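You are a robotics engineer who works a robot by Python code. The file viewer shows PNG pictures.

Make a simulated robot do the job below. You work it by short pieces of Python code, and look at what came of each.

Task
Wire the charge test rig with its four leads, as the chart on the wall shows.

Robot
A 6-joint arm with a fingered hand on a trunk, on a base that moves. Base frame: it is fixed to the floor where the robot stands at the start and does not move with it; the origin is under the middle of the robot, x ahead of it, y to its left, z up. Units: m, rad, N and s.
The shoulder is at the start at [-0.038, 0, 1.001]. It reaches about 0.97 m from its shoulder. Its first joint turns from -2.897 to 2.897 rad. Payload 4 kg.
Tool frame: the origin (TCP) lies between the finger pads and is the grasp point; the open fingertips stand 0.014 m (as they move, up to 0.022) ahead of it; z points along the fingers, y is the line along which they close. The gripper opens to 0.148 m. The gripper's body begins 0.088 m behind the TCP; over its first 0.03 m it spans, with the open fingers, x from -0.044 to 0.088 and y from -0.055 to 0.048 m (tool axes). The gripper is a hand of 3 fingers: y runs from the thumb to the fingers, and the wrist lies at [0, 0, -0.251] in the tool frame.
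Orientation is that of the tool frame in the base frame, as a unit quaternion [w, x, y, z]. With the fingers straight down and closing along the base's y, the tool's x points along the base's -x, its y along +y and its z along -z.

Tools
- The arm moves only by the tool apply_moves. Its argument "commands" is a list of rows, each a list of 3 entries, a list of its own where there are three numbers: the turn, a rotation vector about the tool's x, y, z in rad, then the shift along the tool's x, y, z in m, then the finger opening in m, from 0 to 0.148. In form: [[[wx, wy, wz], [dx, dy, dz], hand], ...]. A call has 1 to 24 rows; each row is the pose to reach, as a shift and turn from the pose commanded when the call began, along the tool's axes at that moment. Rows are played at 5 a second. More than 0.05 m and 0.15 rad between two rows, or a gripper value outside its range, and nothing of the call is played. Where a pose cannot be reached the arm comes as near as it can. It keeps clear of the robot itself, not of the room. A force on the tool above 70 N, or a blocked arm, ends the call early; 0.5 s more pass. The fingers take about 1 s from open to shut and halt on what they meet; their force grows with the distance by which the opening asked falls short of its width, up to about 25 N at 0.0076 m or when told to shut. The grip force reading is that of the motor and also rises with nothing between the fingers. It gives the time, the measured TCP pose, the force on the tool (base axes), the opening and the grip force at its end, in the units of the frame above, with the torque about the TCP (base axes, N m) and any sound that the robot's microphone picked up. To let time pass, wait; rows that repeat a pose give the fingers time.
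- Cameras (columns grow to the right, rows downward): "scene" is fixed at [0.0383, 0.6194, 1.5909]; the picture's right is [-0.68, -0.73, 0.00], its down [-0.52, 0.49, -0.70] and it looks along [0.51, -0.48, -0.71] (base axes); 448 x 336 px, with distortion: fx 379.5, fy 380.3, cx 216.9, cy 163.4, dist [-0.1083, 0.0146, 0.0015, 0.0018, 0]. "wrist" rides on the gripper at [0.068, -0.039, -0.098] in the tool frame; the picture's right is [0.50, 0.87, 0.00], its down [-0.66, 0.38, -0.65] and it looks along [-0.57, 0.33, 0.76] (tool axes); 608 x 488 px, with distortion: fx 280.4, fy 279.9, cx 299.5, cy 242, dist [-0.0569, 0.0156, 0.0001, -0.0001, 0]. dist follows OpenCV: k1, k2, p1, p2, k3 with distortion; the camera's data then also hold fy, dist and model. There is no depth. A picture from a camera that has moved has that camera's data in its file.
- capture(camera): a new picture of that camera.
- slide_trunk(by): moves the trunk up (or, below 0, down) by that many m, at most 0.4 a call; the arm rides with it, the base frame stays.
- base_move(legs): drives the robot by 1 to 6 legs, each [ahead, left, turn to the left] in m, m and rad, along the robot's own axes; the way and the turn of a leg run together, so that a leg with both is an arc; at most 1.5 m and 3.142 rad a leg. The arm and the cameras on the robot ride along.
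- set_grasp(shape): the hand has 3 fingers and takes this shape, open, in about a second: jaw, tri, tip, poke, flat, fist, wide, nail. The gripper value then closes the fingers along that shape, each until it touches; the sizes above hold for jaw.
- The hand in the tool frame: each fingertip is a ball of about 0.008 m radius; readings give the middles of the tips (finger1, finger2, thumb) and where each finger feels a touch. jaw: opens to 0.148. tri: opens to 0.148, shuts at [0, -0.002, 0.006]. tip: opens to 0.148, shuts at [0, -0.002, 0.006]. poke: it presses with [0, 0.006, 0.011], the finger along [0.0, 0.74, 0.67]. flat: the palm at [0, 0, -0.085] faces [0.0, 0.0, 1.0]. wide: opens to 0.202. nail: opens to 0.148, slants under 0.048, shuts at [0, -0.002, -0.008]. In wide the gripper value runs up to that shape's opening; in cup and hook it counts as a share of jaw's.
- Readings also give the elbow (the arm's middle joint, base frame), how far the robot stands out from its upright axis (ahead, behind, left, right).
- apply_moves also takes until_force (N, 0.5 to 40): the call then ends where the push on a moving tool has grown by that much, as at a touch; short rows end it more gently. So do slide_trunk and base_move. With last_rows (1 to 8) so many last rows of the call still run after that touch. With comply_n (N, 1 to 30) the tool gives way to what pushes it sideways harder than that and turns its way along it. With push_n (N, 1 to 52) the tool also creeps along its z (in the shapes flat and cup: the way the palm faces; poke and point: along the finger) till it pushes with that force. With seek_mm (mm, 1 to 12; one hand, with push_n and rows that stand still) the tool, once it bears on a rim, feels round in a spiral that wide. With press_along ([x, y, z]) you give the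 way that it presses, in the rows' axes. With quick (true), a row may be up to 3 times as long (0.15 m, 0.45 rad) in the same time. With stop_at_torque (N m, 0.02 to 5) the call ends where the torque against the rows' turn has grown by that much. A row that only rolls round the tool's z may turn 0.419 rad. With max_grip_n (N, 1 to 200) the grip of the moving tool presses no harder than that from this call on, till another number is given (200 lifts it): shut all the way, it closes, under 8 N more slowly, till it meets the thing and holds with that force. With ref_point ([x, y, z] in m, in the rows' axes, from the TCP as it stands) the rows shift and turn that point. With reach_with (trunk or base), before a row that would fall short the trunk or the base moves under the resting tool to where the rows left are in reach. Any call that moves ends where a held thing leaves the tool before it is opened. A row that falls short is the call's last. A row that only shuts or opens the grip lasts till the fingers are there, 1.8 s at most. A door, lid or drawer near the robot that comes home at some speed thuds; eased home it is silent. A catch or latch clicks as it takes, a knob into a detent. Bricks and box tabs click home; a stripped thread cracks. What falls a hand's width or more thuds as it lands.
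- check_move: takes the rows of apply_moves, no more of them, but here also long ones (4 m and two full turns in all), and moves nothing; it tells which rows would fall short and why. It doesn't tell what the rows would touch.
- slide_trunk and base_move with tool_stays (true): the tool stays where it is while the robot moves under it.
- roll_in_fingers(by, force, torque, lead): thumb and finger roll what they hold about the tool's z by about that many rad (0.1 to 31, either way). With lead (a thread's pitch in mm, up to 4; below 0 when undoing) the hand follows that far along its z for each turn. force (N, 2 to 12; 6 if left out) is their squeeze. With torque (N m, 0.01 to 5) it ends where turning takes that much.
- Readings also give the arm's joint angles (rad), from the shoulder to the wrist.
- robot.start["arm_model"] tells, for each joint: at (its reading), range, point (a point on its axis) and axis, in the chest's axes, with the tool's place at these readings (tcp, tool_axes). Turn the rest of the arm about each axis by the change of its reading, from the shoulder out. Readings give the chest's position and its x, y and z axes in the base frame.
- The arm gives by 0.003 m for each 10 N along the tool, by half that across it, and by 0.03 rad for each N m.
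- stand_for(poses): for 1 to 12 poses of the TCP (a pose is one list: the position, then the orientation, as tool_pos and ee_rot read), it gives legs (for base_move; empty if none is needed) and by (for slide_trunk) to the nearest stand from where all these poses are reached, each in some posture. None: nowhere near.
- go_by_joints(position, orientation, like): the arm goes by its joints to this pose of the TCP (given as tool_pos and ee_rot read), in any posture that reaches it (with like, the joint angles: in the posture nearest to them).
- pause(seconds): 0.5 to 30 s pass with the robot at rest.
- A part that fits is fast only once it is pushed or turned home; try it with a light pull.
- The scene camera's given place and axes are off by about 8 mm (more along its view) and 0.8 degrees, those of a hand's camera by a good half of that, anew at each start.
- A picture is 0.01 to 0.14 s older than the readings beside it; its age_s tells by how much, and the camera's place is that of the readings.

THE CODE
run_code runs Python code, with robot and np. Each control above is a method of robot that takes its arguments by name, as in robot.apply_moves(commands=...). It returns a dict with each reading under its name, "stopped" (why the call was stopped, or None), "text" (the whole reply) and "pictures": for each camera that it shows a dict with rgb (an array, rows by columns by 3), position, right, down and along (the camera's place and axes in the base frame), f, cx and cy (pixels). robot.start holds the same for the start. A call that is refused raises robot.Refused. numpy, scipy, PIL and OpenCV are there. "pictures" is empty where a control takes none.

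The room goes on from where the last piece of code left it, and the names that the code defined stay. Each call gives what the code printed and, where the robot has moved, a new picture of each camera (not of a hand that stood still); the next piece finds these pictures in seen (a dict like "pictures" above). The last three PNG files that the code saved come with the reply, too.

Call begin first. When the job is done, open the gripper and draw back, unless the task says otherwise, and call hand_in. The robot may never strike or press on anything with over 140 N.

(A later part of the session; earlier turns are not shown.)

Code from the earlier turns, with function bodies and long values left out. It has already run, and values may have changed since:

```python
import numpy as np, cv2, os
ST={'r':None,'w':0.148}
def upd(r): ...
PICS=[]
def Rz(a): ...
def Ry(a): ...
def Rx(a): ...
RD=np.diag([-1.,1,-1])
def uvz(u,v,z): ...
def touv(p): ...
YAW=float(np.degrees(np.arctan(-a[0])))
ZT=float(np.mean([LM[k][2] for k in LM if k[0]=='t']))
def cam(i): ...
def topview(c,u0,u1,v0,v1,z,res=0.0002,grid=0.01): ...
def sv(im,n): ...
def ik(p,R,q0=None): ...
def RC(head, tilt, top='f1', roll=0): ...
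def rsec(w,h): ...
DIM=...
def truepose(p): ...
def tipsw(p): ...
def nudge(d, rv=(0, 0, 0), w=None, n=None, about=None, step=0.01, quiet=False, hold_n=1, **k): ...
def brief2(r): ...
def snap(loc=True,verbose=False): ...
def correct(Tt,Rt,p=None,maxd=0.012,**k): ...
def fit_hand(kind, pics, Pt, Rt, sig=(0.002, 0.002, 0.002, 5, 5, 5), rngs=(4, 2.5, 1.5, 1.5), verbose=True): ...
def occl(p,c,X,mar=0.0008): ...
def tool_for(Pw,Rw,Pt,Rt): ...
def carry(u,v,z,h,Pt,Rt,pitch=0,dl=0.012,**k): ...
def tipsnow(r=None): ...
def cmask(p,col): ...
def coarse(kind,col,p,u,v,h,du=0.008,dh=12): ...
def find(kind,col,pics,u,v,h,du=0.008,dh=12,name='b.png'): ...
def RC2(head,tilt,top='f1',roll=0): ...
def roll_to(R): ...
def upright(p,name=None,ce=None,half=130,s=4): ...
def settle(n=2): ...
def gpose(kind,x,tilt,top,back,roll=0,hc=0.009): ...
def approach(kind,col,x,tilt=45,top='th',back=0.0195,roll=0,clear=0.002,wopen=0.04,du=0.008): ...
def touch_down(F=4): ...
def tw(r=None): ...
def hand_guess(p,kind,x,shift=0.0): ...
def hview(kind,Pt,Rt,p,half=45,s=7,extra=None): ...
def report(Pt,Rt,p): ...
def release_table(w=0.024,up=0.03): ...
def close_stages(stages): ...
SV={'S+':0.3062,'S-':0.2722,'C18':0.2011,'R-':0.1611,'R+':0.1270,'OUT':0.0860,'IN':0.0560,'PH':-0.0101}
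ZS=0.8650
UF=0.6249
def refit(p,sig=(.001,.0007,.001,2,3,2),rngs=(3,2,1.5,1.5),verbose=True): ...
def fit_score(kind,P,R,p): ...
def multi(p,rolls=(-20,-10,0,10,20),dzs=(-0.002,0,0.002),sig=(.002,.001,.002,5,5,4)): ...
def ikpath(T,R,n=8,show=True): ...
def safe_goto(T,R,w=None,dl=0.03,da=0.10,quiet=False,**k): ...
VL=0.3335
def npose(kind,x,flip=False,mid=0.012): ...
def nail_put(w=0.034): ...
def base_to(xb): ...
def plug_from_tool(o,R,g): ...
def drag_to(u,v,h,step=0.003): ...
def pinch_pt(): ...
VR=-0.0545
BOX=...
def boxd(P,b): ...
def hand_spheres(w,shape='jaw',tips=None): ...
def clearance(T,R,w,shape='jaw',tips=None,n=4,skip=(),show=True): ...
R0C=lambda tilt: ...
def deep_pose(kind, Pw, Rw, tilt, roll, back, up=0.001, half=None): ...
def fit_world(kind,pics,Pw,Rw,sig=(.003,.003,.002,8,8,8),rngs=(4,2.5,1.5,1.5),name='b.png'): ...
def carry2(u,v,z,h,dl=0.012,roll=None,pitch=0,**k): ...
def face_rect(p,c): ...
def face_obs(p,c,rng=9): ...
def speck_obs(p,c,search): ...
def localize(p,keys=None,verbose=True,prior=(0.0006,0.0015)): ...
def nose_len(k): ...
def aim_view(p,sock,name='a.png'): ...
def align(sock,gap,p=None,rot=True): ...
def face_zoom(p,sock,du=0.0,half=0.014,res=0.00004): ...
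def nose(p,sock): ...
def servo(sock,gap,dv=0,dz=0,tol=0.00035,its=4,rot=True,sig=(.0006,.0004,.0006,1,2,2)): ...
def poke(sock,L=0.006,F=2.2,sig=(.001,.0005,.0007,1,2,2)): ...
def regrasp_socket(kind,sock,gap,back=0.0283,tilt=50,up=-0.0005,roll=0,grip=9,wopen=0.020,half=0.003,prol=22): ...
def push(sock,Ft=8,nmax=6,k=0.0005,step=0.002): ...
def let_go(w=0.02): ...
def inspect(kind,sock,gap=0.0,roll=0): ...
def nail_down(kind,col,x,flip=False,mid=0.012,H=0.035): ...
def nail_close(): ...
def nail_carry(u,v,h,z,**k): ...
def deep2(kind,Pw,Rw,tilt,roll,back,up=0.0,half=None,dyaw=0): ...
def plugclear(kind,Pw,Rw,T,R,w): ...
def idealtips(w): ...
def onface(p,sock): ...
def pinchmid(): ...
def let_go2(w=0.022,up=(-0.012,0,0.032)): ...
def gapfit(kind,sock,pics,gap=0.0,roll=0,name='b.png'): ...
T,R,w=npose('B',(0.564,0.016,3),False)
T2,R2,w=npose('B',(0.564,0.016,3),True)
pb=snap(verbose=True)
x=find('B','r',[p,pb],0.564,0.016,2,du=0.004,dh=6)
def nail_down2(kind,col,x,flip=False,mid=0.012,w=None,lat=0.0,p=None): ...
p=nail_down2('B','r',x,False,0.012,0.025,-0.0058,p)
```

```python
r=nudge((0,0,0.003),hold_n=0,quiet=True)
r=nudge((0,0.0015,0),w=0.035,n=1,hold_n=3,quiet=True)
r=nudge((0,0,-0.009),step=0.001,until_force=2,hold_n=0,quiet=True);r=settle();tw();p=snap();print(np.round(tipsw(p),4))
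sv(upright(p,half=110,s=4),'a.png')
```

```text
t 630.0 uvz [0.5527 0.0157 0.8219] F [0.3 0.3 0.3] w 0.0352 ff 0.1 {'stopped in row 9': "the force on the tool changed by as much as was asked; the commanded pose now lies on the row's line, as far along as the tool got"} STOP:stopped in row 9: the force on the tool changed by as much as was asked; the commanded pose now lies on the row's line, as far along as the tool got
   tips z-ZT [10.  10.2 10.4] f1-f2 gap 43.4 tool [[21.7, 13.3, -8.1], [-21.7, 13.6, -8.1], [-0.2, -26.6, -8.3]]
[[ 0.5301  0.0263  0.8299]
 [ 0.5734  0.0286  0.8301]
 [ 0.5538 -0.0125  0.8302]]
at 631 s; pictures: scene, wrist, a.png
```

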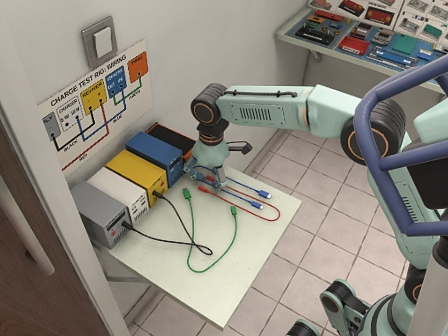

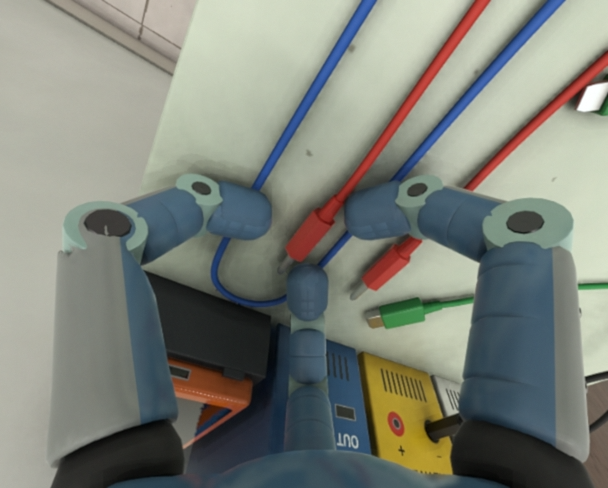

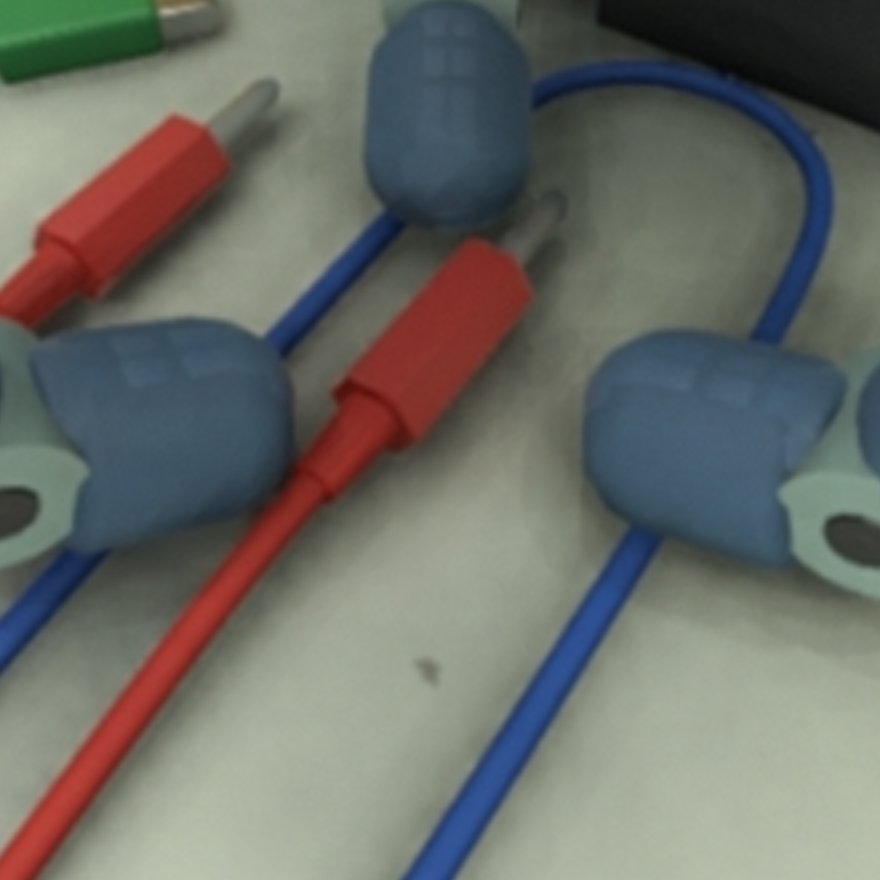

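```python
r=nudge((0,0,0.0008),hold_n=0,quiet=True)
r=nudge((0,-0.0015,0),w=0.021,n=1,hold_n=4,max_grip_n=3);p=snap();a1=upright(p,half=90,s=4)
r=nudge((0,0,-0.007),step=0.001,until_force=2.5,hold_n=0,quiet=True);r=settle();tw();p=snap();print(np.round(tipsw(p),4))
sv(np.hstack([a1,upright(p,half=90,s=4)]),'a.png')
```

```text
t 632.7 uvz [0.5516 0.0133 0.8228] F [-0.3 -0.  -0.2] w 0.0203 ff 0.0 {} 
t 634.2 uvz [0.5525 0.0126 0.8201] F [ 0.6 -0.5  0.8] w 0.0205 ff 0.1 {'stopped in row 5': "the force on the tool changed by as much as was asked; the commanded pose now lies on the row's line, as far along as the tool got"} STOP:stopped in row 5: the force on the tool changed by as much as was asked; the commanded pose now lies on the row's line, as far along as the tool got
   tips z-ZT [8.2 8.8 7.8] f1-f2 gap 32.1 tool [[16.1, 9.5, -8.3], [-16.0, 8.8, -8.7], [-0.3, -17.9, -7.7]]
[[ 0.5352  0.0205  0.8284]
 [ 0.5673  0.0213  0.829 ]
 [ 0.5528 -0.0061  0.8279]]
at 635 s; pictures: scene, wrist, a.png
```

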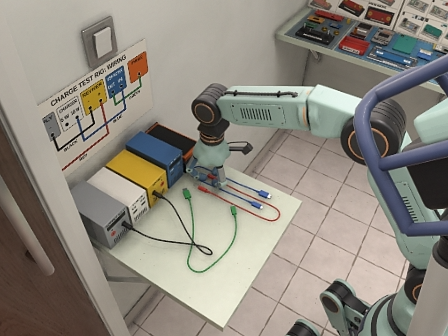

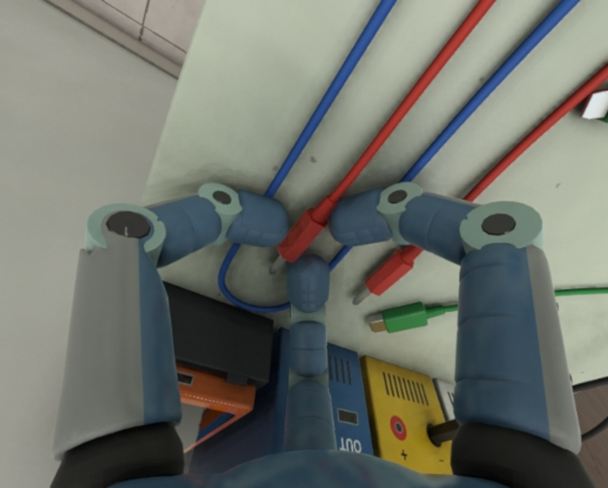

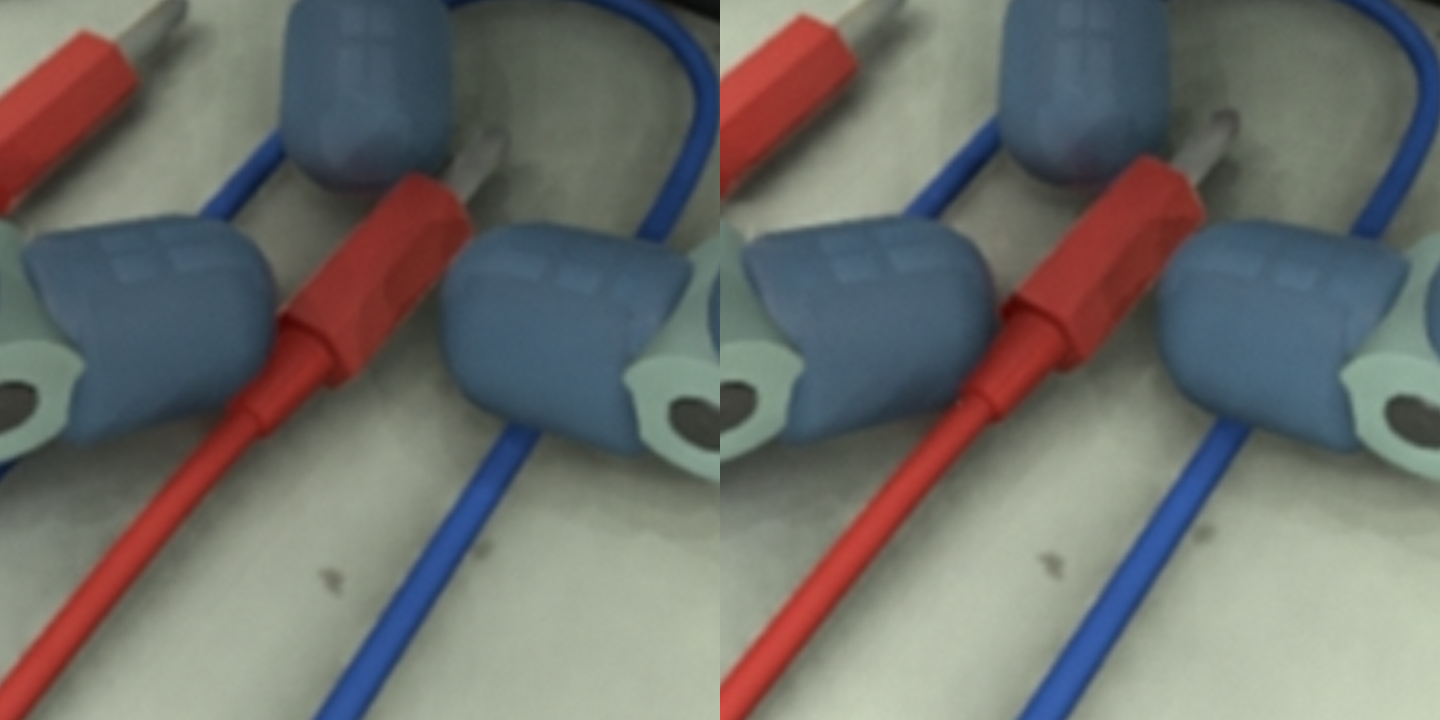

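```python
p=nail_close()
def nail_fit(p,sig=(.002,.002,.0015,10,4,5),name='b.png'):
    g=ST['g'];k=g['kind'];T,R,_=npose(k,(0.5,0.1,0),g['flip'],g['mid']);T=T+[0,0,-0.0005]
    Pw=uvz(0.5,0.1,ZT+DIM[k]['H']/2);Rw=Rz(YAW);Pt,Rt=R.T@(Pw-T),R.T@Rw
    best=None
    for dx in(-0.002,0.002):
        for dy in(-0.001,0.002):
            P_,R_=fit_hand(k,[p],Pt+Rt@[dx,dy,0],Rt,sig=sig,rngs=(3,2,1.5),verbose=False);s=fit_score(k,P_,R_,p)[0]
            if best is None or s>best[0]: best=(s,P_,R_)
    ST['Pt'],ST['Rt']=best[1:];print('score',round(best[0],2));report(ST['Pt'],ST['Rt'],p)
    if name: sv(np.ascontiguousarray(hview(k,ST['Pt'],ST['Rt'],p,half=60,s=5)),name)
nail_fit(p)
```

```text
t 636.8 uvz [0.5522 0.0123 0.8199] F [0.4 0.2 2.4] w 0.0115 ff 4.9 {'touch': [[0.0082, 0.0011, -0.0045], [-0.0042, -0.0007, -0.0047], [0.0003, -0.0097, -0.006]]} 
t 637.9 uvz [0.5489 0.0137 0.8293] F [ 0.3 -0.  -0.3] w 0.0108 ff 4.3 {'touch': [[0.0069, 0.0011, -0.0037], [-0.0043, 0.0001, -0.0038], [0.0003, -0.0102, -0.0053]]} 
   tips z-ZT [19.7 18.3 17. ] f1-f2 gap 15.2 tool [[8.8, 7.2, -10.6], [-6.3, 5.8, -9.1], [0.1, -15.9, -7.7]]
score 0.6
plug front uvz [0.5599 0.0069 0.8359] head/pitch(down+)/roll [0.1 1.5 0.9] 
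 tips in plug frame mm [[-20.0, 13.1, 3.0], [-4.9, 12.3, 2.0], [-10.3, -9.7, 0.8]]
at 638 s; pictures: scene, wrist, a.png, b.png
```

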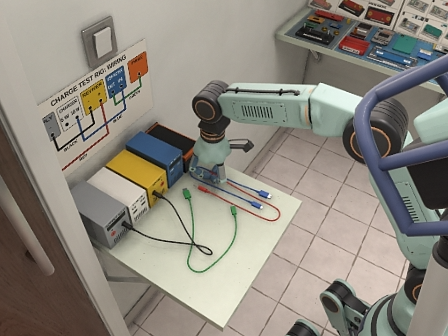

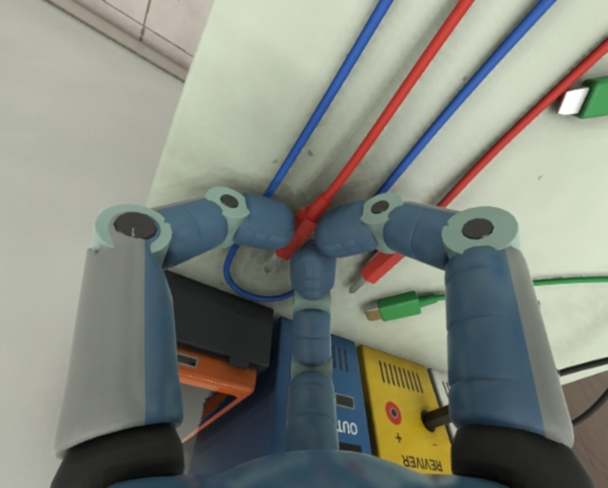

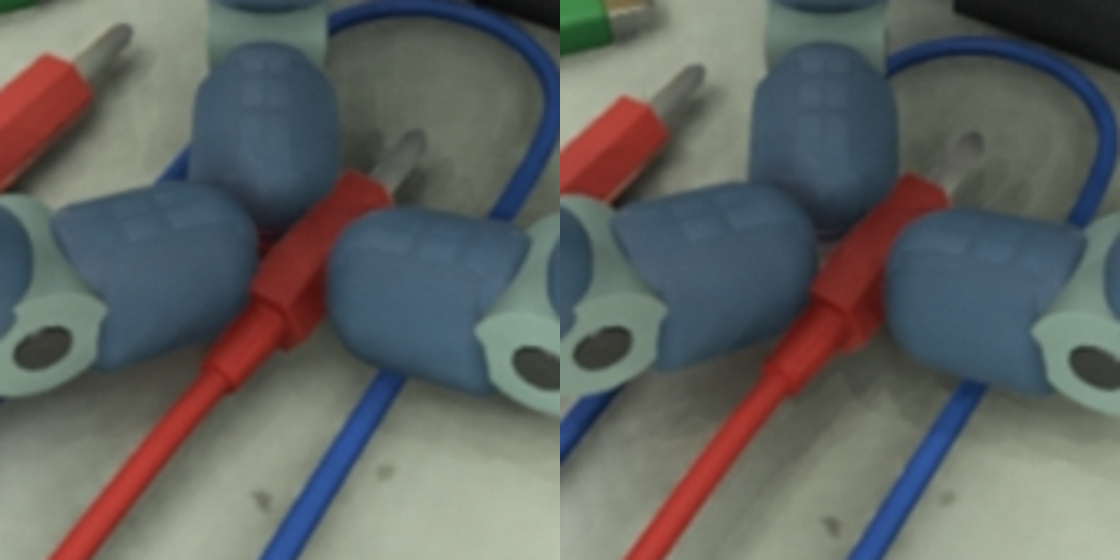

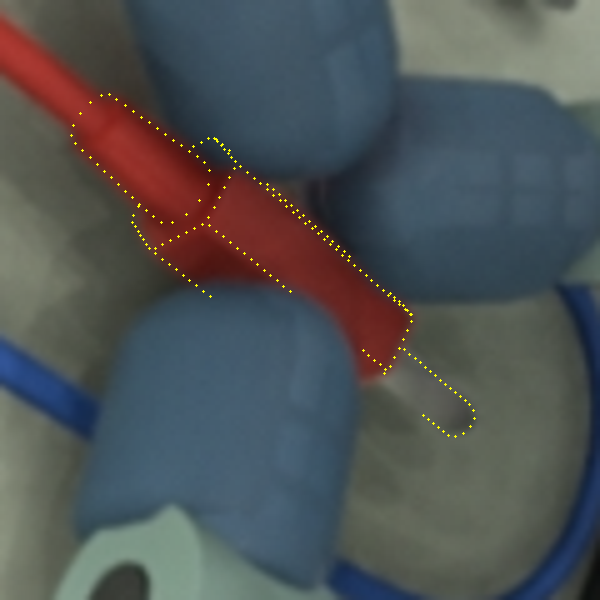

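```python
for h in (0,-8,-15):
  for ins in (0.003,0.005,0.007):
    Rw=Rz(YAW+h);Pw=uvz(0.54,VR+ins,ZT+0.005)+Rw[:,0]*0.018
    for roll in (30,24):
        T,R,U=deep_pose('B',Pw,Rw,48,roll,0.018,0.001,0.005);print(h,ins,roll,end=' ');clearance(T,R,0.022,n=3)
def nail_carry2(u,v,h,z,dl=0.012,**k):
    # hand stays vertical; u,v: plug front; z: height of the nails over the table
    g=ST['g'];Rt=ST['Rt'];R0=Rz(YAW+(180 if g['flip'] else 0))@RD;a=touv(R0@Rt[:,0]);dh=np.degrees(np.arctan2(a[1],a[0]))
    R=Rz(h-dh)@R0;T=uvz(u,v,0)-R@ST['Pt'];T[2]=ZT-0.0005+z
    clearance(T,R,0.012,'nail',skip=('table',),n=2)
    return safe_goto(T,R,dl=dl,da=0.08,**k)
nudge((0,0,0.012),quiet=True,hold_n=0)
nail_carry2(0.558,-0.052,-14,0.016);p=snap();refit(p)
sv(topview(cam(p),0.36,0.63,-0.09,0.11,ZT+0.004,res=0.0003),'c.png')
```

```text
0 0.003 30 clear [('table', 'f2dist', 1.7), ('table', 'thnail', 2.2), ('table', 'thdist', 2.7)]
0 0.003 24 clear [('table', 'thnail', 0.1), ('table', 'thdist', 1.1), ('table', 'f2dist', 2.8)]
0 0.005 30 clear [('table', 'f2dist', -0.3), ('table', 'thnail', 2.2), ('table', 'f2nail', 2.5)]
0 0.005 24 clear [('table', 'thnail', 0.1), ('table', 'f2dist', 0.8), ('table', 'thdist', 1.1)]
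0 0.007 30 clear [('table', 'f2dist', -2.3), ('table', 'f2nail', 0.5), ('table', 'thnail', 2.2)]
0 0.007 24 clear [('table', 'f2dist', -1.2), ('table', 'thnail', 0.1), ('table', 'thdist', 1.1)]
-8 0.003 30 clear [('table', 'f2dist', 1.3), ('table', 'thnail', 2.2), ('table', 'thdist', 2.7)]
-8 0.003 24 clear [('table', 'thnail', 0.1), ('table', 'thdist', 1.1), ('table', 'f2dist', 2.4)]
-8 0.005 30 clear [('table', 'f2dist', -0.7), ('table', 'thnail', 2.2), ('table', 'f2nail', 2.5)]
-8 0.005 24 clear [('table', 'thnail', 0.1), ('table', 'f2dist', 0.4), ('table', 'thdist', 1.1)]
-8 0.007 30 clear [('table', 'f2dist', -2.7), ('table', 'f2nail', 0.5), ('table', 'thnail', 2.2)]
-8 0.007 24 clear [('table', 'f2dist', -1.6), ('table', 'thnail', 0.1), ('table', 'thdist', 1.1)]
-15 0.003 30 clear [('table', 'f2dist', 0.8), ('table', 'thnail', 2.2), ('table', 'thdist', 2.7)]
-15 0.003 24 clear [('table', 'thnail', 0.1), ('table', 'thdist', 1.1), ('table', 'f2dist', 1.8)]
-15 0.005 30 clear [('table', 'f2dist', -1.2), ('table', 'thnail', 2.2), ('table', 'f2nail', 2.5)]
-15 0.005 24 clear [('table', 'f2dist', -0.2), ('table', 'thnail', 0.1), ('table', 'thdist', 1.1)]
-15 0.007 30 clear [('table', 'f2dist', -3.2), ('table', 'f2nail', 0.5), ('table', 'thnail', 2.2)]
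-15 0.007 24 clear [('table', 'f2dist', -2.2), ('table', 'thnail', 0.1), ('table', 'thdist', 1.1)]
clear [('phone', 'f2prox', 13.7), ('dock', 'f2prox', 15.5)]
t 640.0 uvz [ 0.5508 -0.0425  0.8355] F [-0.5  0.2  0.5] w 0.0108 ff 5.0 {'touch': [[0.0072, 0.0005, -0.0036], [-0.0043, 0.0001, -0.0043], [-0.0003, -0.0102, -0.0057]]} 
fit n 90 rms 0.2 x [ 0.     -0.0001  0.0001 -0.3894  1.0521  0.3207] sd [0.0004 0.0002 0.0005 1.1305 0.9414 0.4299]
plug front uvz [ 0.5601 -0.0518  0.8418] head/pitch(down+)/roll [-13.2   2.9   0.5] 
 tips in plug frame mm [[-20.1, 13.2, 2.8], [-4.9, 12.3, 2.1], [-10.4, -9.6, 0.7]]
at 640 s; pictures: scene, wrist, c.png
```

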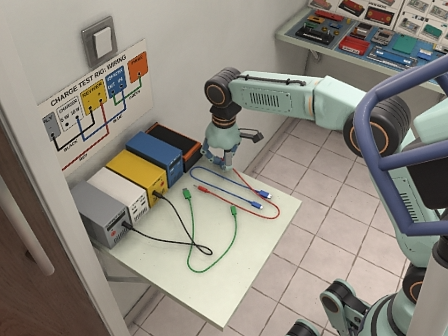

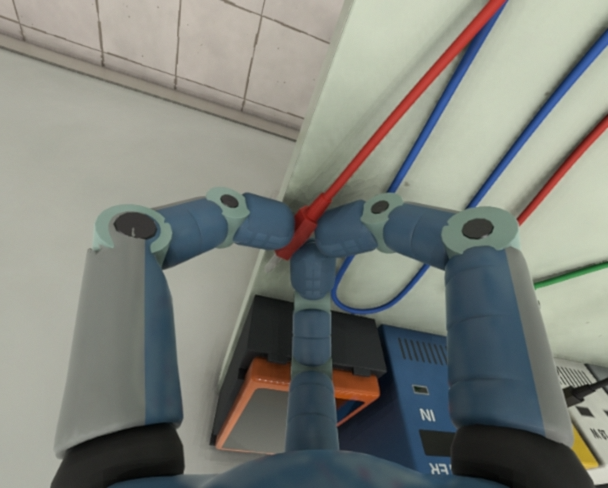

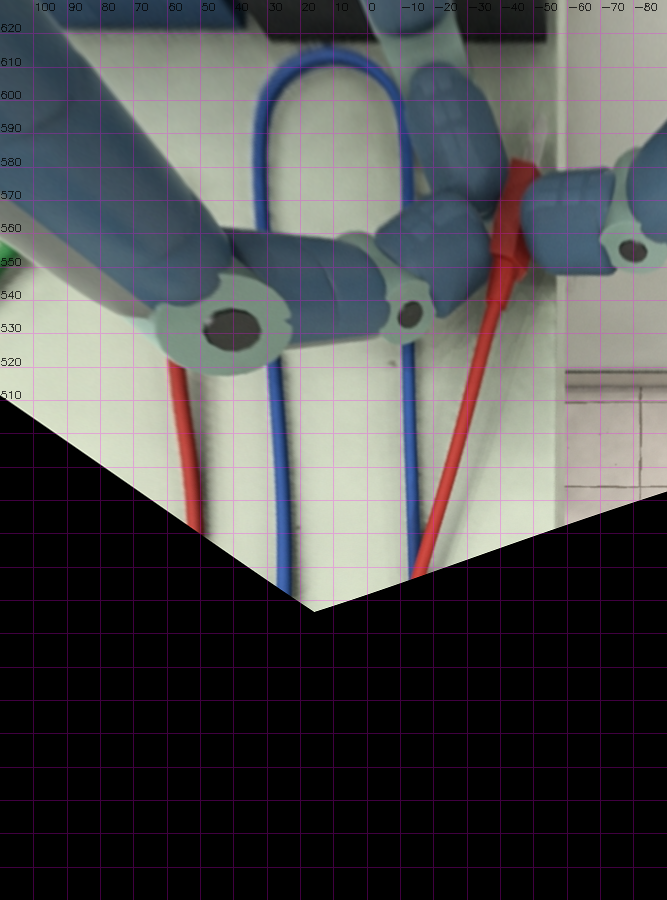

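```python
a0=upright(p,half=130,s=2.5)
nail_carry2(0.558,-0.046,8,0.012);p=snap()
sv(np.hstack([a0,upright(p,half=130,s=2.5)]),'a.png')
```

```text
clear [('dock', 'f2prox', 24.0), ('dock', 'f2mid', 26.0)]
t 641.5 uvz [ 0.545  -0.0401  0.8315] F [-0.5  0.1 -0.2] w 0.0107 ff 5.6 {'touch': [[0.0079, 0.001, -0.0036], [-0.0042, -0.0001, -0.0039], [0.0007, -0.0098, -0.005]]}
at 641 s; pictures: scene, wrist, a.png
```

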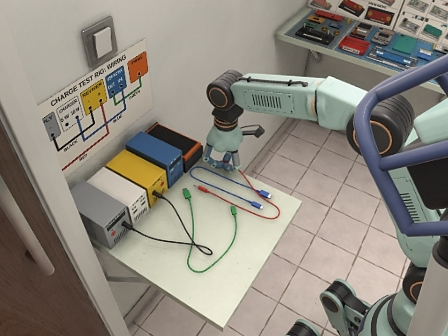

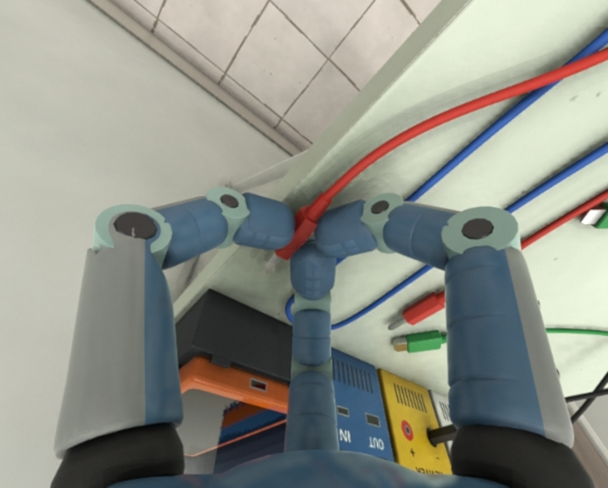

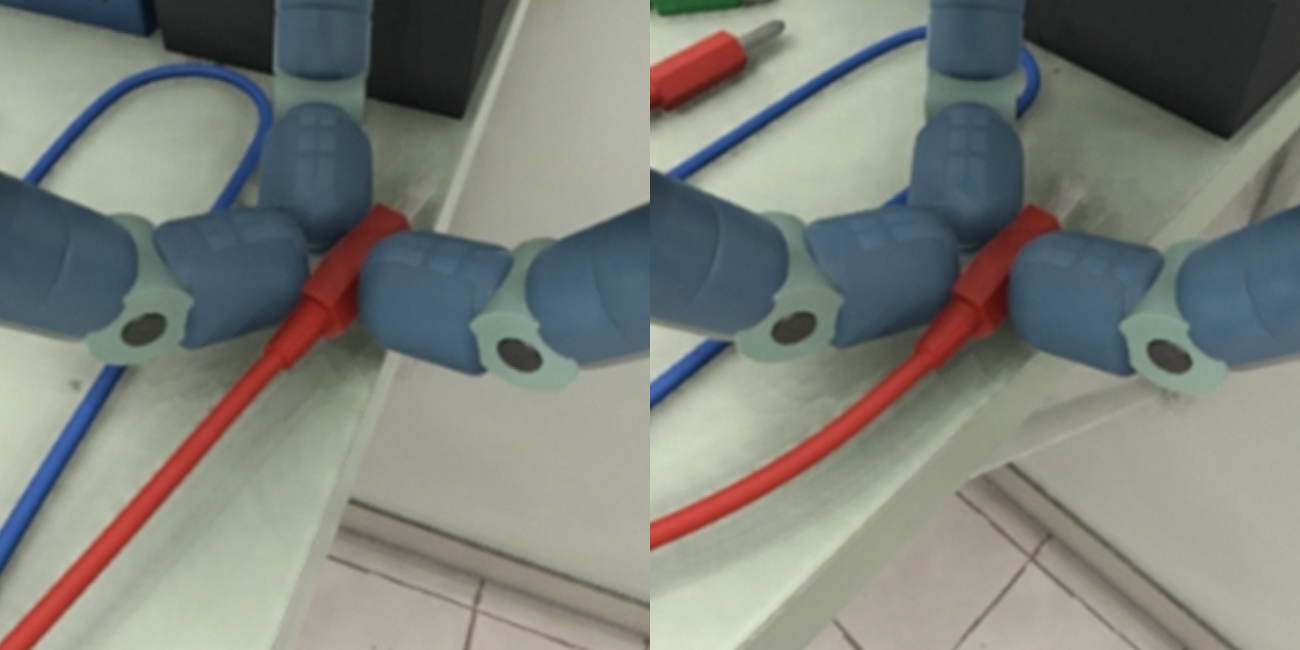

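```python
def nail_place(u,v,h,w=0.032,z=0.007):
    nail_carry2(u,v,h,z,quiet=True);settle(2)
    for it in range(2):
        p=snap();o,R=truepose(p);P=touv(o+R@ST['Pt']);d=np.array([u-P[0],v-P[1],0]);print('place err',np.round(d*1000,1))
        if abs(d[1])<0.0006 and abs(d[0])<0.002: break
        nudge(d,quiet=True,hold_n=2)
    r=nudge((0,0,-z-0.006),step=0.001,until_force=1.5,hold_n=0,quiet=True);tw();p0=snap();report(ST['Pt'],ST['Rt'],p0)
    r=nudge((0,0,0.0005),w=w,n=1,hold_n=4,quiet=True);p1=snap()
    r=nudge((0,0,0.035),hold_n=2,quiet=True);return p1,snap()
p1,p2=nail_place(0.556,-0.0555,-13)
Pw,Rw=fit_world('B',[p1,p2],uvz(0.556,-0.0555,ZT+0.005),Rz(YAW-13),sig=(.003,.003,.001,10,4,6))
sv(topview(cam(p2),0.49,0.61,-0.1,0.02,ZT,res=0.00015),'c.png')
```

```text
clear [('dock', 'f2prox', 12.7), ('dock', 'f2mid', 14.7)]
place err [-1.8  0.7  0. ]
place err [ 1.5 -0.4  0. ]
t 646.2 uvz [ 0.5469 -0.0461  0.8225] F [-0.9  0.3  0.6] w 0.0108 ff 4.8 {'touch': [[0.0058, 0.0007, -0.0039], [-0.0037, -0.0001, -0.004], [0.0009, -0.0102, -0.0052]], 'stopped in row 7': "the force on the tool changed by as much as was asked; the commanded pose now lies on the row's line, as far along as the tool got"} STOP:stopped in row 7: the force on the tool changed by as much as was asked; the commanded pose now lies on the row's line, as far along as the tool got
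   tips z-ZT [13.  11.5 10.1] f1-f2 gap 15.2 tool [[8.8, 7.2, -10.6], [-6.3, 5.8, -9.1], [0.1, -15.9, -7.7]]
plug front uvz [ 0.556  -0.0553  0.8273] head/pitch(down+)/roll [-13.    2.9   0.5] 
 tips in plug frame mm [[-20.1, 13.2, 2.8], [-4.9, 12.3, 2.1], [-10.4, -9.6, 0.7]]
fit n 242 rms 0.33 x [-0.0017 -0.0007  0.0066 -4.9302  9.1977 -3.4367] sd [0.0001 0.0001 0.0002 0.7705 0.4846 0.2758]
front [ 0.5538 -0.0565  0.8298] head/pitch/roll [-16.9   9.   -5.2]
at 649 s; pictures: scene, wrist, b.png, c.png
```

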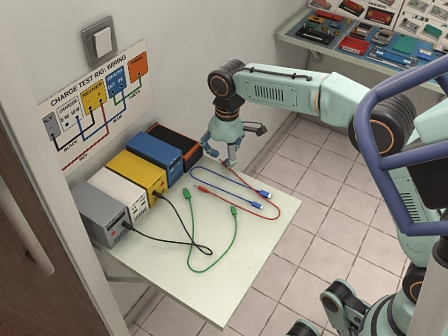

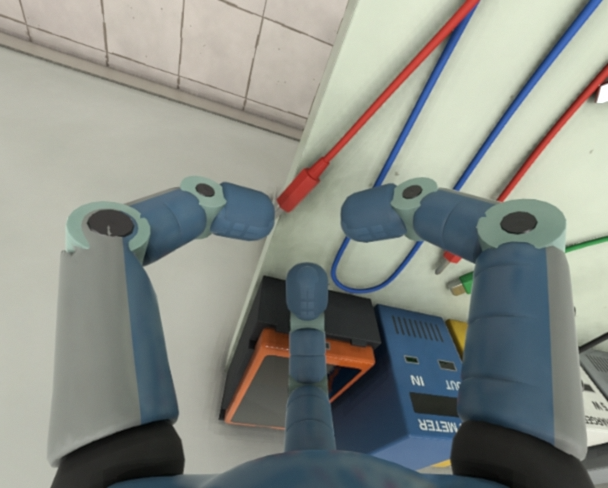

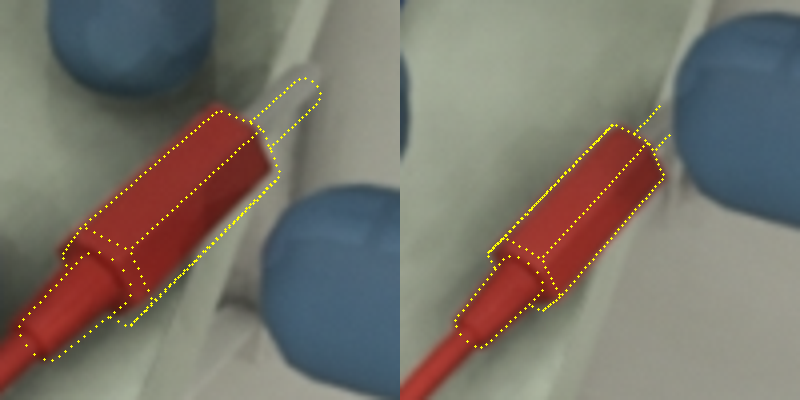

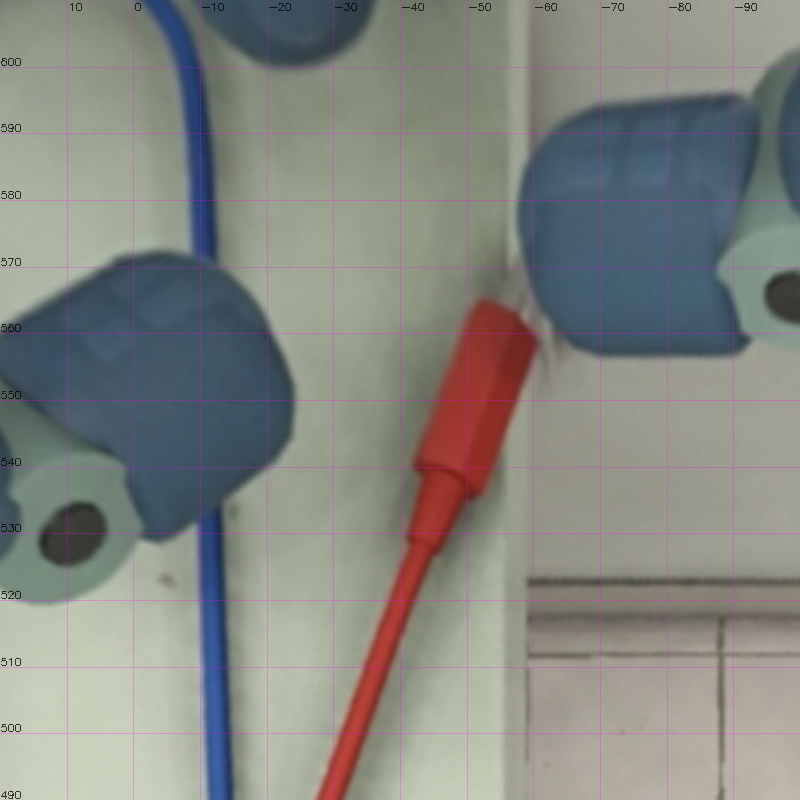

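```python
VR=-0.0555;BOX['table']=((0.3,0.79),(VR,VL),BOX['table'][2])
x=find('B','r',[p2,p1],0.556,-0.0555,-17,du=0.005,dh=9);print(x)
Pw,Rw=uvz(x[0],x[1],ZT+0.005),Rz(YAW+x[2]);print('pinch point inside edge mm',(touv(Pw-Rw[:,0]*0.018)[1]-VR)*1000)
for roll in (30,26,22):
  for dy in (0,6):
    T,R,U=deep2('B',Pw,Rw,48,roll,0.017,0.001,0.005,dy);print(roll,dy,end=' ');clearance(T,R,0.022,n=3)
xb=ST['r']['robot x, y, heading'][0]
T,R,U=deep2('B',Pw,Rw,48,26,0.017,0.001,0.005,0)
Ti,Ri,_=deep_pose('B',uvz(UF-0.02,SV['R+'],ZS),Rz(YAW),48,0,0.018,0,0.005)
for xx in (xb,-0.06,-0.09,-0.12,-0.15):
    sh=np.array([xb-xx,0,0])
    print(xx,[ (np.round(q,2),round(e,4)) for q,e in (ik(T+sh,R,np.array([-0.1,0.5,0,1.3,0.5,0.6,2.])),ik(Ti+sh,Ri,np.array([-0.3,0.5,0,1.3,0,0.6,2.])))])
```

```text
fit n 243 rms 0.21 x [  0.5575  -0.0562 -20.4432] sd [0.0001 0.0001 0.2008]
[  0.5575  -0.0562 -20.4432]
pinch point inside edge mm 5.573915590427005
30 0 clear [('table', 'f2dist', -2.0), ('table', 'f2nail', 2.1), ('table', 'thnail', 2.2)]
30 6 clear [('table', 'f2dist', -1.4), ('table', 'thnail', 2.2), ('table', 'f2nail', 2.2)]
26 0 clear [('table', 'f2dist', -1.3), ('table', 'thnail', 0.8), ('table', 'thdist', 1.6)]
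26 6 clear [('table', 'f2dist', -0.7), ('table', 'thnail', 0.8), ('table', 'thdist', 1.6)]
22 0 clear [('table', 'f2dist', -0.7), ('table', 'thnail', -0.6), ('table', 'thdist', 0.5)]
22 6 clear [('table', 'thnail', -0.6), ('table', 'f2dist', -0.1), ('table', 'thdist', 0.5)]
-0.0168 [(array([-0.07, -0.03,  0.  ,  2.2 , -0.64, -0.23,  2.13]), np.float64(0.0)), (array([-0.58,  0.07,  0.  ,  1.9 , -1.23,  0.35,  2.38]), np.float64(0.0))]
-0.06 [(array([-0.06,  0.06,  0.  ,  2.06, -0.81, -0.2 ,  2.3 ]), np.float64(0.0)), (array([-0.52,  0.16,  0.  ,  1.76, -1.06,  0.33,  2.17]), np.float64(0.0))]
-0.09 [(array([-0.06,  0.13,  0.  ,  1.96, -0.98, -0.18,  2.46]), np.float64(0.0)), (array([-0.49,  0.22,  0.  ,  1.66, -0.92,  0.32,  2.01]), np.float64(0.0))]
-0.12 [(array([-0.05,  0.19,  0.  ,  1.85,  1.94,  0.17, -0.46]), np.float64(0.0)), (array([-0.46,  0.28,  0.  ,  1.55, -0.77,  0.34,  1.85]), np.float64(0.0))]
-0.15 [(array([-0.05,  0.26,  0.  ,  1.74,  1.66,  0.16, -0.17]), np.float64(0.0)), (array([-0.44,  0.35,  0.  ,  1.43, -0.63,  0.36,  1.7 ]), np.float64(0.0))]
at 649 s; pictures: b.png
```

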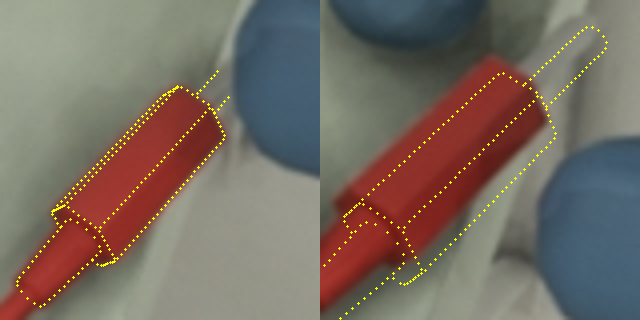

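```python
r=nudge((-0.04,0,0.07),hold_n=1,quiet=True)
r=upd(robot.set_grasp(shape='jaw'));ST['w']=0.148
r=nudge((0,0,0),w=0.07,n=1,hold_n=4,max_grip_n=200,quiet=True)
roll_to(RC(-15,0,'f1'))
base_to(-0.14)
safe_goto(uvz(0.535,-0.035,0.875),RC(-15,22,'f1'),0.07);settle(3);p1=snap(verbose=True)
safe_goto(uvz(0.530,-0.055,0.865),RC(-15,30,'f1',18),0.07);settle(3);p2=snap(verbose=True)
print(ST['r']['joint angles'])
Pw,Rw=fit_world('B',[p1,p2],Pw,Rw,sig=(.002,.002,.002,10,4,4))
```

```text
t 657.6 uvz [ 0.5081 -0.0466  0.9271] F [-0.3  0.7 -0.4] w 0.0693 ff 0.0 {} 
[-0.166, 0.188, 0.0, 1.262, -0.037, 1.447, 1.239]
base [-0.1137, -0.0023, 0.003] None
t 662.4 uvz [ 0.5339 -0.0339  0.8767] F [ 1.1  0.2 -0.5] w 0.0693 ff 0.0 {} 
t 664.8 uvz [ 0.5316 -0.0548  0.8638] F [-0.7 -0.8 -0.2] w 0.0693 ff 0.1 {} 
[-0.017, 0.215, 0.0, 1.532, 0.412, 0.637, 0.904]
fit n 271 rms 0.25 x [-0.0003 -0.0004 -0.0007 -4.9317  0.3574  0.7033] sd [0.0001 0.0001 0.0001 1.2096 0.6548 0.2443]
front [ 0.5571 -0.0563  0.8243] head/pitch/roll [-19.8   0.4  -4.9]
at 666 s; pictures: scene, wrist, b.png
```

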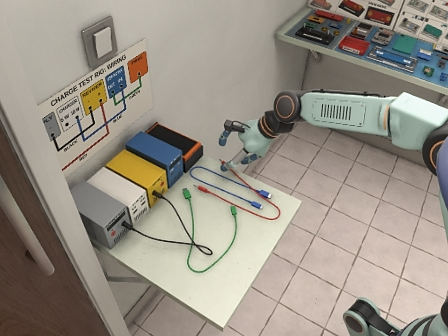

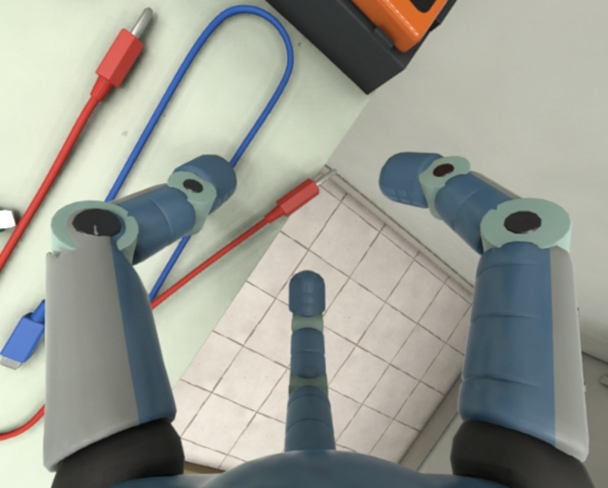

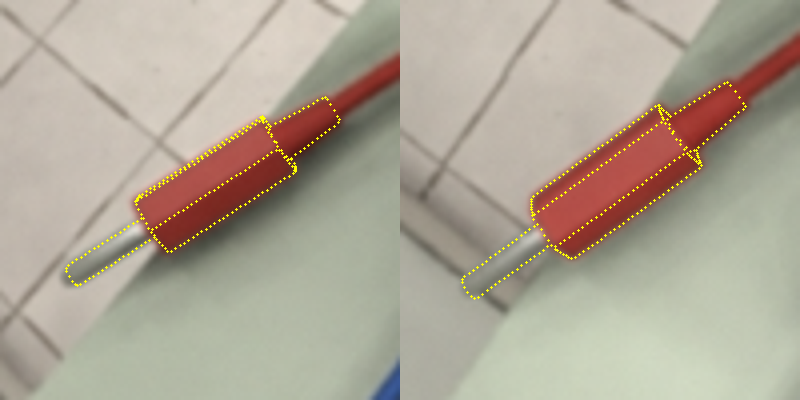

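```python
def rel_plug(kind,p,Pw,Rw,sig=(.002,.002,.0006,2,1,3),name=None):
    return fit_world(kind,[p],Pw,Rw,sig=sig,rngs=(4,2.5,1.5),name=name)
def deep_go(kind,col,Pw,Rw,tilt,roll,back,up,half,dyaw,out,w,H=0.026):
    # out: horizontal shift of the hand to the plug's left (+) or right (-)
    def tgt(Pw,Rw):
        T,R,U=deep2(kind,Pw,Rw,tilt,roll,back,up,half,dyaw);y=Rw[:,1].copy();y[2]=0;return T+out*y,R,U
    T,R,U=tgt(Pw,Rw);clearance(T,R,w,n=3);print('plug clear',plugclear(kind,Pw,Rw,T,R,w)[:2])
    safe_goto(T+U*H,R,w,da=0.06,dl=0.02,quiet=True);settle(4);p=snap(verbose=True)
    correct(T+U*0.010,R,p,maxd=0.03,quiet=True,step=0.004);p=snap()
    P2,R2=rel_plug(kind,p,Pw,Rw);d=P2-R2[:,0]*back-(Pw-Rw[:,0]*back);print('plug shift mm',np.round(touv(d)*1000,1))
    correct(T,R,p,maxd=0.02,step=0.002,until_force=5,quiet=True);r=settle(2);p=snap(verbose=True)
    print('err',np.round(touv(T-truepose(p)[0])*1000,1),'F',np.round(touv(r['mean force']),1),r['joint angles']);tw()
    P2,R2=rel_plug(kind,p,Pw,Rw,name='b.png');o,Rr=truepose(p);rc=((half or DIM[kind]['W']/2)+0.008)/0.866
    print('closed tips in rolled plug frame',np.round((o+idealtips(2*(rc-0.008))@Rr.T-P2)@R2@Rx(roll)*1000,1).tolist())
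    sv(upright(p,half=100,s=4),'a.png');ST['g']=dict(kind=kind,col=col,top='f1');ST['deep']=(T,R,U,P2,R2);return p
Pw=uvz(*touv(Pw)[:2],ZT+0.0048);Rw=Rz(YAW-19.8)
T,R,U=deep2('B',Pw,Rw,48,27,0.0175,0.001,0.005,4);ikpath(T+U*0.026,R,4)
p=deep_go('B','r',Pw,Rw,48,27,0.0175,0.001,0.005,4,-0.002,0.024)
```

```text
[-0.01  0.19  0.    1.62  0.55  0.52  0.79] 0.0
[0.   0.17 0.   1.7  0.76 0.41 0.61] 0.0
[0.01 0.16 0.   1.77 1.09 0.33 0.31] 0.0
[ 0.02  0.16  0.    1.84  1.56  0.29 -0.13] 0.0
clear [('table', 'thnail', 1.0), ('table', 'f2dist', 1.5), ('table', 'thdist', 1.8)]
plug clear (np.float64(1.9), 'thdist')
corr mm [  1.3   7.8 -14.9] deg [ 0.2  0.1 -0.3]
fit n 104 rms 0.19 x [-0.0001 -0.0005  0.0006 -0.4125  0.0654 -0.0605] sd [0.0002 0.     0.0004 1.6785 0.7343 0.1533]
front [ 0.5569 -0.0568  0.8255] head/pitch/roll [-19.9   0.1  -0.4]
plug shift mm [-0.3 -0.5  0.6]
corr mm [ 1.9  4.7 -7.2] deg [-0.2 -0.1  0.3]
err [ 0.9 -1.  -1.8] F [-0.1 -0.2 -0.2] [-0.01, 0.185, 0.0, 1.861, 1.766, 0.276, -0.34]
   tips z-ZT [23.4 -4.5 10.7] f1-f2 gap 34.7 tool [[17.5, 10.2, 5.9], [-17.2, 10.8, 6.0], [0.3, -19.6, 7.0]]
fit n 132 rms 0.22 x [-0.0012  0.0003  0.0013 -1.2253  0.0673 -0.2715] sd [0.0002 0.     0.0004 1.553  0.6447 0.1344]
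front [ 0.5561 -0.0557  0.8262] head/pitch/roll [-20.1   0.1  -1.2]
closed tips in rolled plug frame [[-2.9, -0.6, 16.6], [-17.5, -14.3, 0.1], [-19.3, 11.6, 0.6]]
at 674 s; pictures: scene, wrist, b.png, a.png
```

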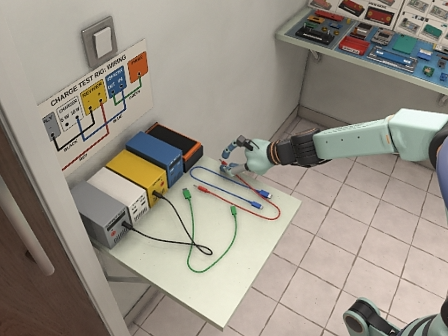

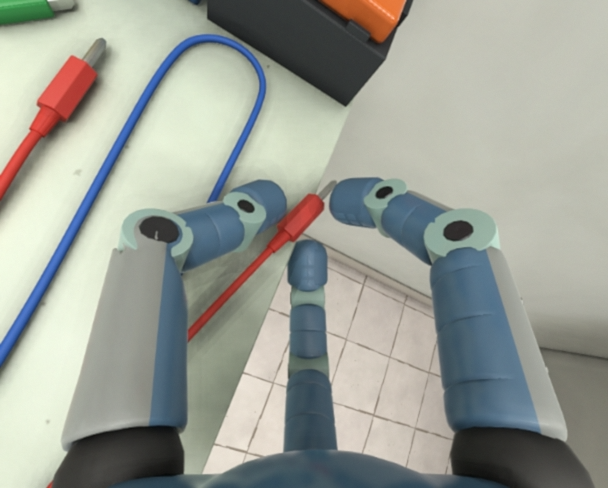

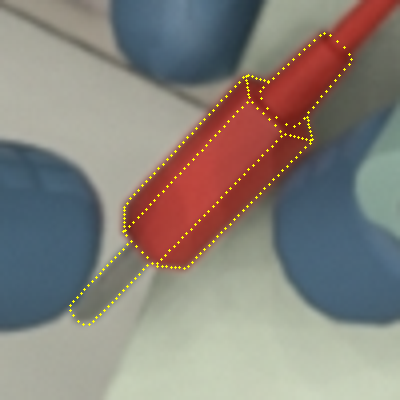

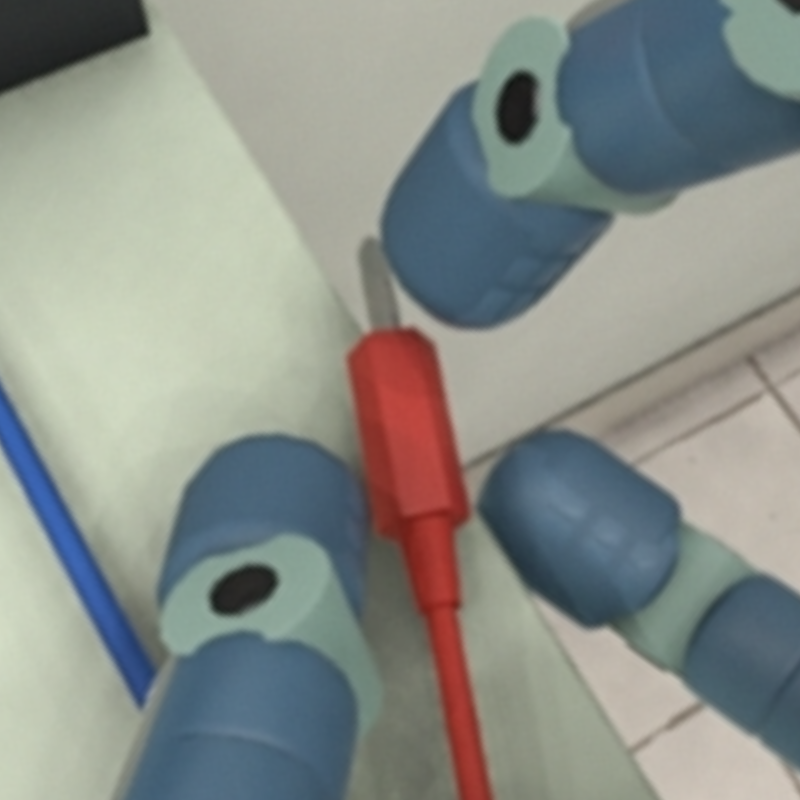

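```python
def deep_close(w=0.008,grip=5,roll0=0,lift=True):
    T,R,U,P2,R2=ST['deep'];r=nudge((0,0,0),w=w,n=1,hold_n=5,max_grip_n=grip);tw();p=snap();o,Rr=truepose(p)
    ST['Pt'],ST['Rt']=Rr.T@(P2-o),Rr.T@R2@Rx(roll0)
    return p
def hand_multi(p,rolls=(0,),dzs=(-0.002,0,0.002),dys=(-0.002,0,0.002),pis=(0,),sig=(.002,.0015,.0015,6,5,5),top=3):
    k=ST['g']['kind'];out=[];P0,R0_=ST['Pt'].copy(),ST['Rt'].copy()
    for ro in rolls:
      for dz in dzs:
        for dy in dys:
          for pi in pis:
            Rq=R0_@Ry(pi)@Rx(ro);Pq=P0-R0_[:,0]*0.015+Rq[:,0]*0.015+R0_@[0,dy,dz]
            P_,R_=fit_hand(k,[p],Pq,Rq,sig=sig,rngs=(3,2,1.5),verbose=False);out.append((fit_score(k,P_,R_,p)[0],P_,R_))
    out.sort(key=lambda t:-t[0])
    for s,P_,R_ in out[:top]: print(round(s,2),end=' ');report(P_,R_,p)
    ST['Pt'],ST['Rt']=out[0][1:];sv(np.hstack([hview(k,x[1],x[2],p,s=5) for x in out[:top]]),'b.png');return out
r=nudge((0.0006,0,-0.0014),n=3,hold_n=2);tw()
p=deep_close()
r=nudge((0,0,0.012),step=0.003,hold_n=2);tw();p=snap()
out=hand_multi(p)
```

```text
t 675.0 uvz [ 0.5388 -0.0549  0.8322] F [0.2 0.  0.4] w 0.0237 ff 0.0 {} 
   tips z-ZT [22.  -5.9  9.4] f1-f2 gap 34.7 tool [[17.5, 10.2, 5.9], [-17.2, 10.8, 6.0], [0.3, -19.6, 7.0]]
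t 677.0 uvz [ 0.5388 -0.0551  0.8321] F [-0.2 -0.7  0. ] w 0.0125 ff 4.8 {'touch': [[0.0069, 0.0059, 0.0118], [-0.0087, 0.0019, 0.0058], [-0.0036, -0.0073, 0.0049]]} 
   tips z-ZT [17.2  0.2  9.4] f1-f2 gap 20.9 tool [[10.1, 5.9, 4.4], [-10.8, 7.0, 4.6], [0.0, -12.3, 5.5]]
t 678.3 uvz [ 0.539  -0.0552  0.8437] F [ 0.2 -0.1 -0.3] w 0.0125 ff 5.3 {'touch': [[0.0072, 0.006, 0.0122], [-0.0084, 0.002, 0.0051], [-0.0045, -0.0071, 0.005]]} 
   tips z-ZT [28.8 11.8 21. ] f1-f2 gap 20.9 tool [[10.1, 5.9, 4.4], [-10.8, 7.0, 4.6], [0.0, -12.3, 5.5]]
0.61 plug front uvz [ 0.5537 -0.0589  0.8398] head/pitch(down+)/roll [-19.5   2.8  -2.3] 
 tips in plug frame mm [[-3.6, -4.1, 9.4], [-14.0, -8.4, -8.3], [-15.4, 11.3, 1.7]]
0.61 plug front uvz [ 0.554  -0.059   0.8391] head/pitch(down+)/roll [-19.3   2.   -3.3] 
 tips in plug frame mm [[-3.8, -4.2, 10.1], [-14.4, -8.2, -7.5], [-15.6, 11.3, 2.8]]
0.59 plug front uvz [ 0.5543 -0.0593  0.8383] head/pitch(down+)/roll [-19.2   1.   -3.4] 
 tips in plug frame mm [[-4.0, -4.2, 10.9], [-15.0, -8.1, -6.5], [-16.0, 11.4, 3.9]]
at 678 s; pictures: scene, wrist, b.png
```

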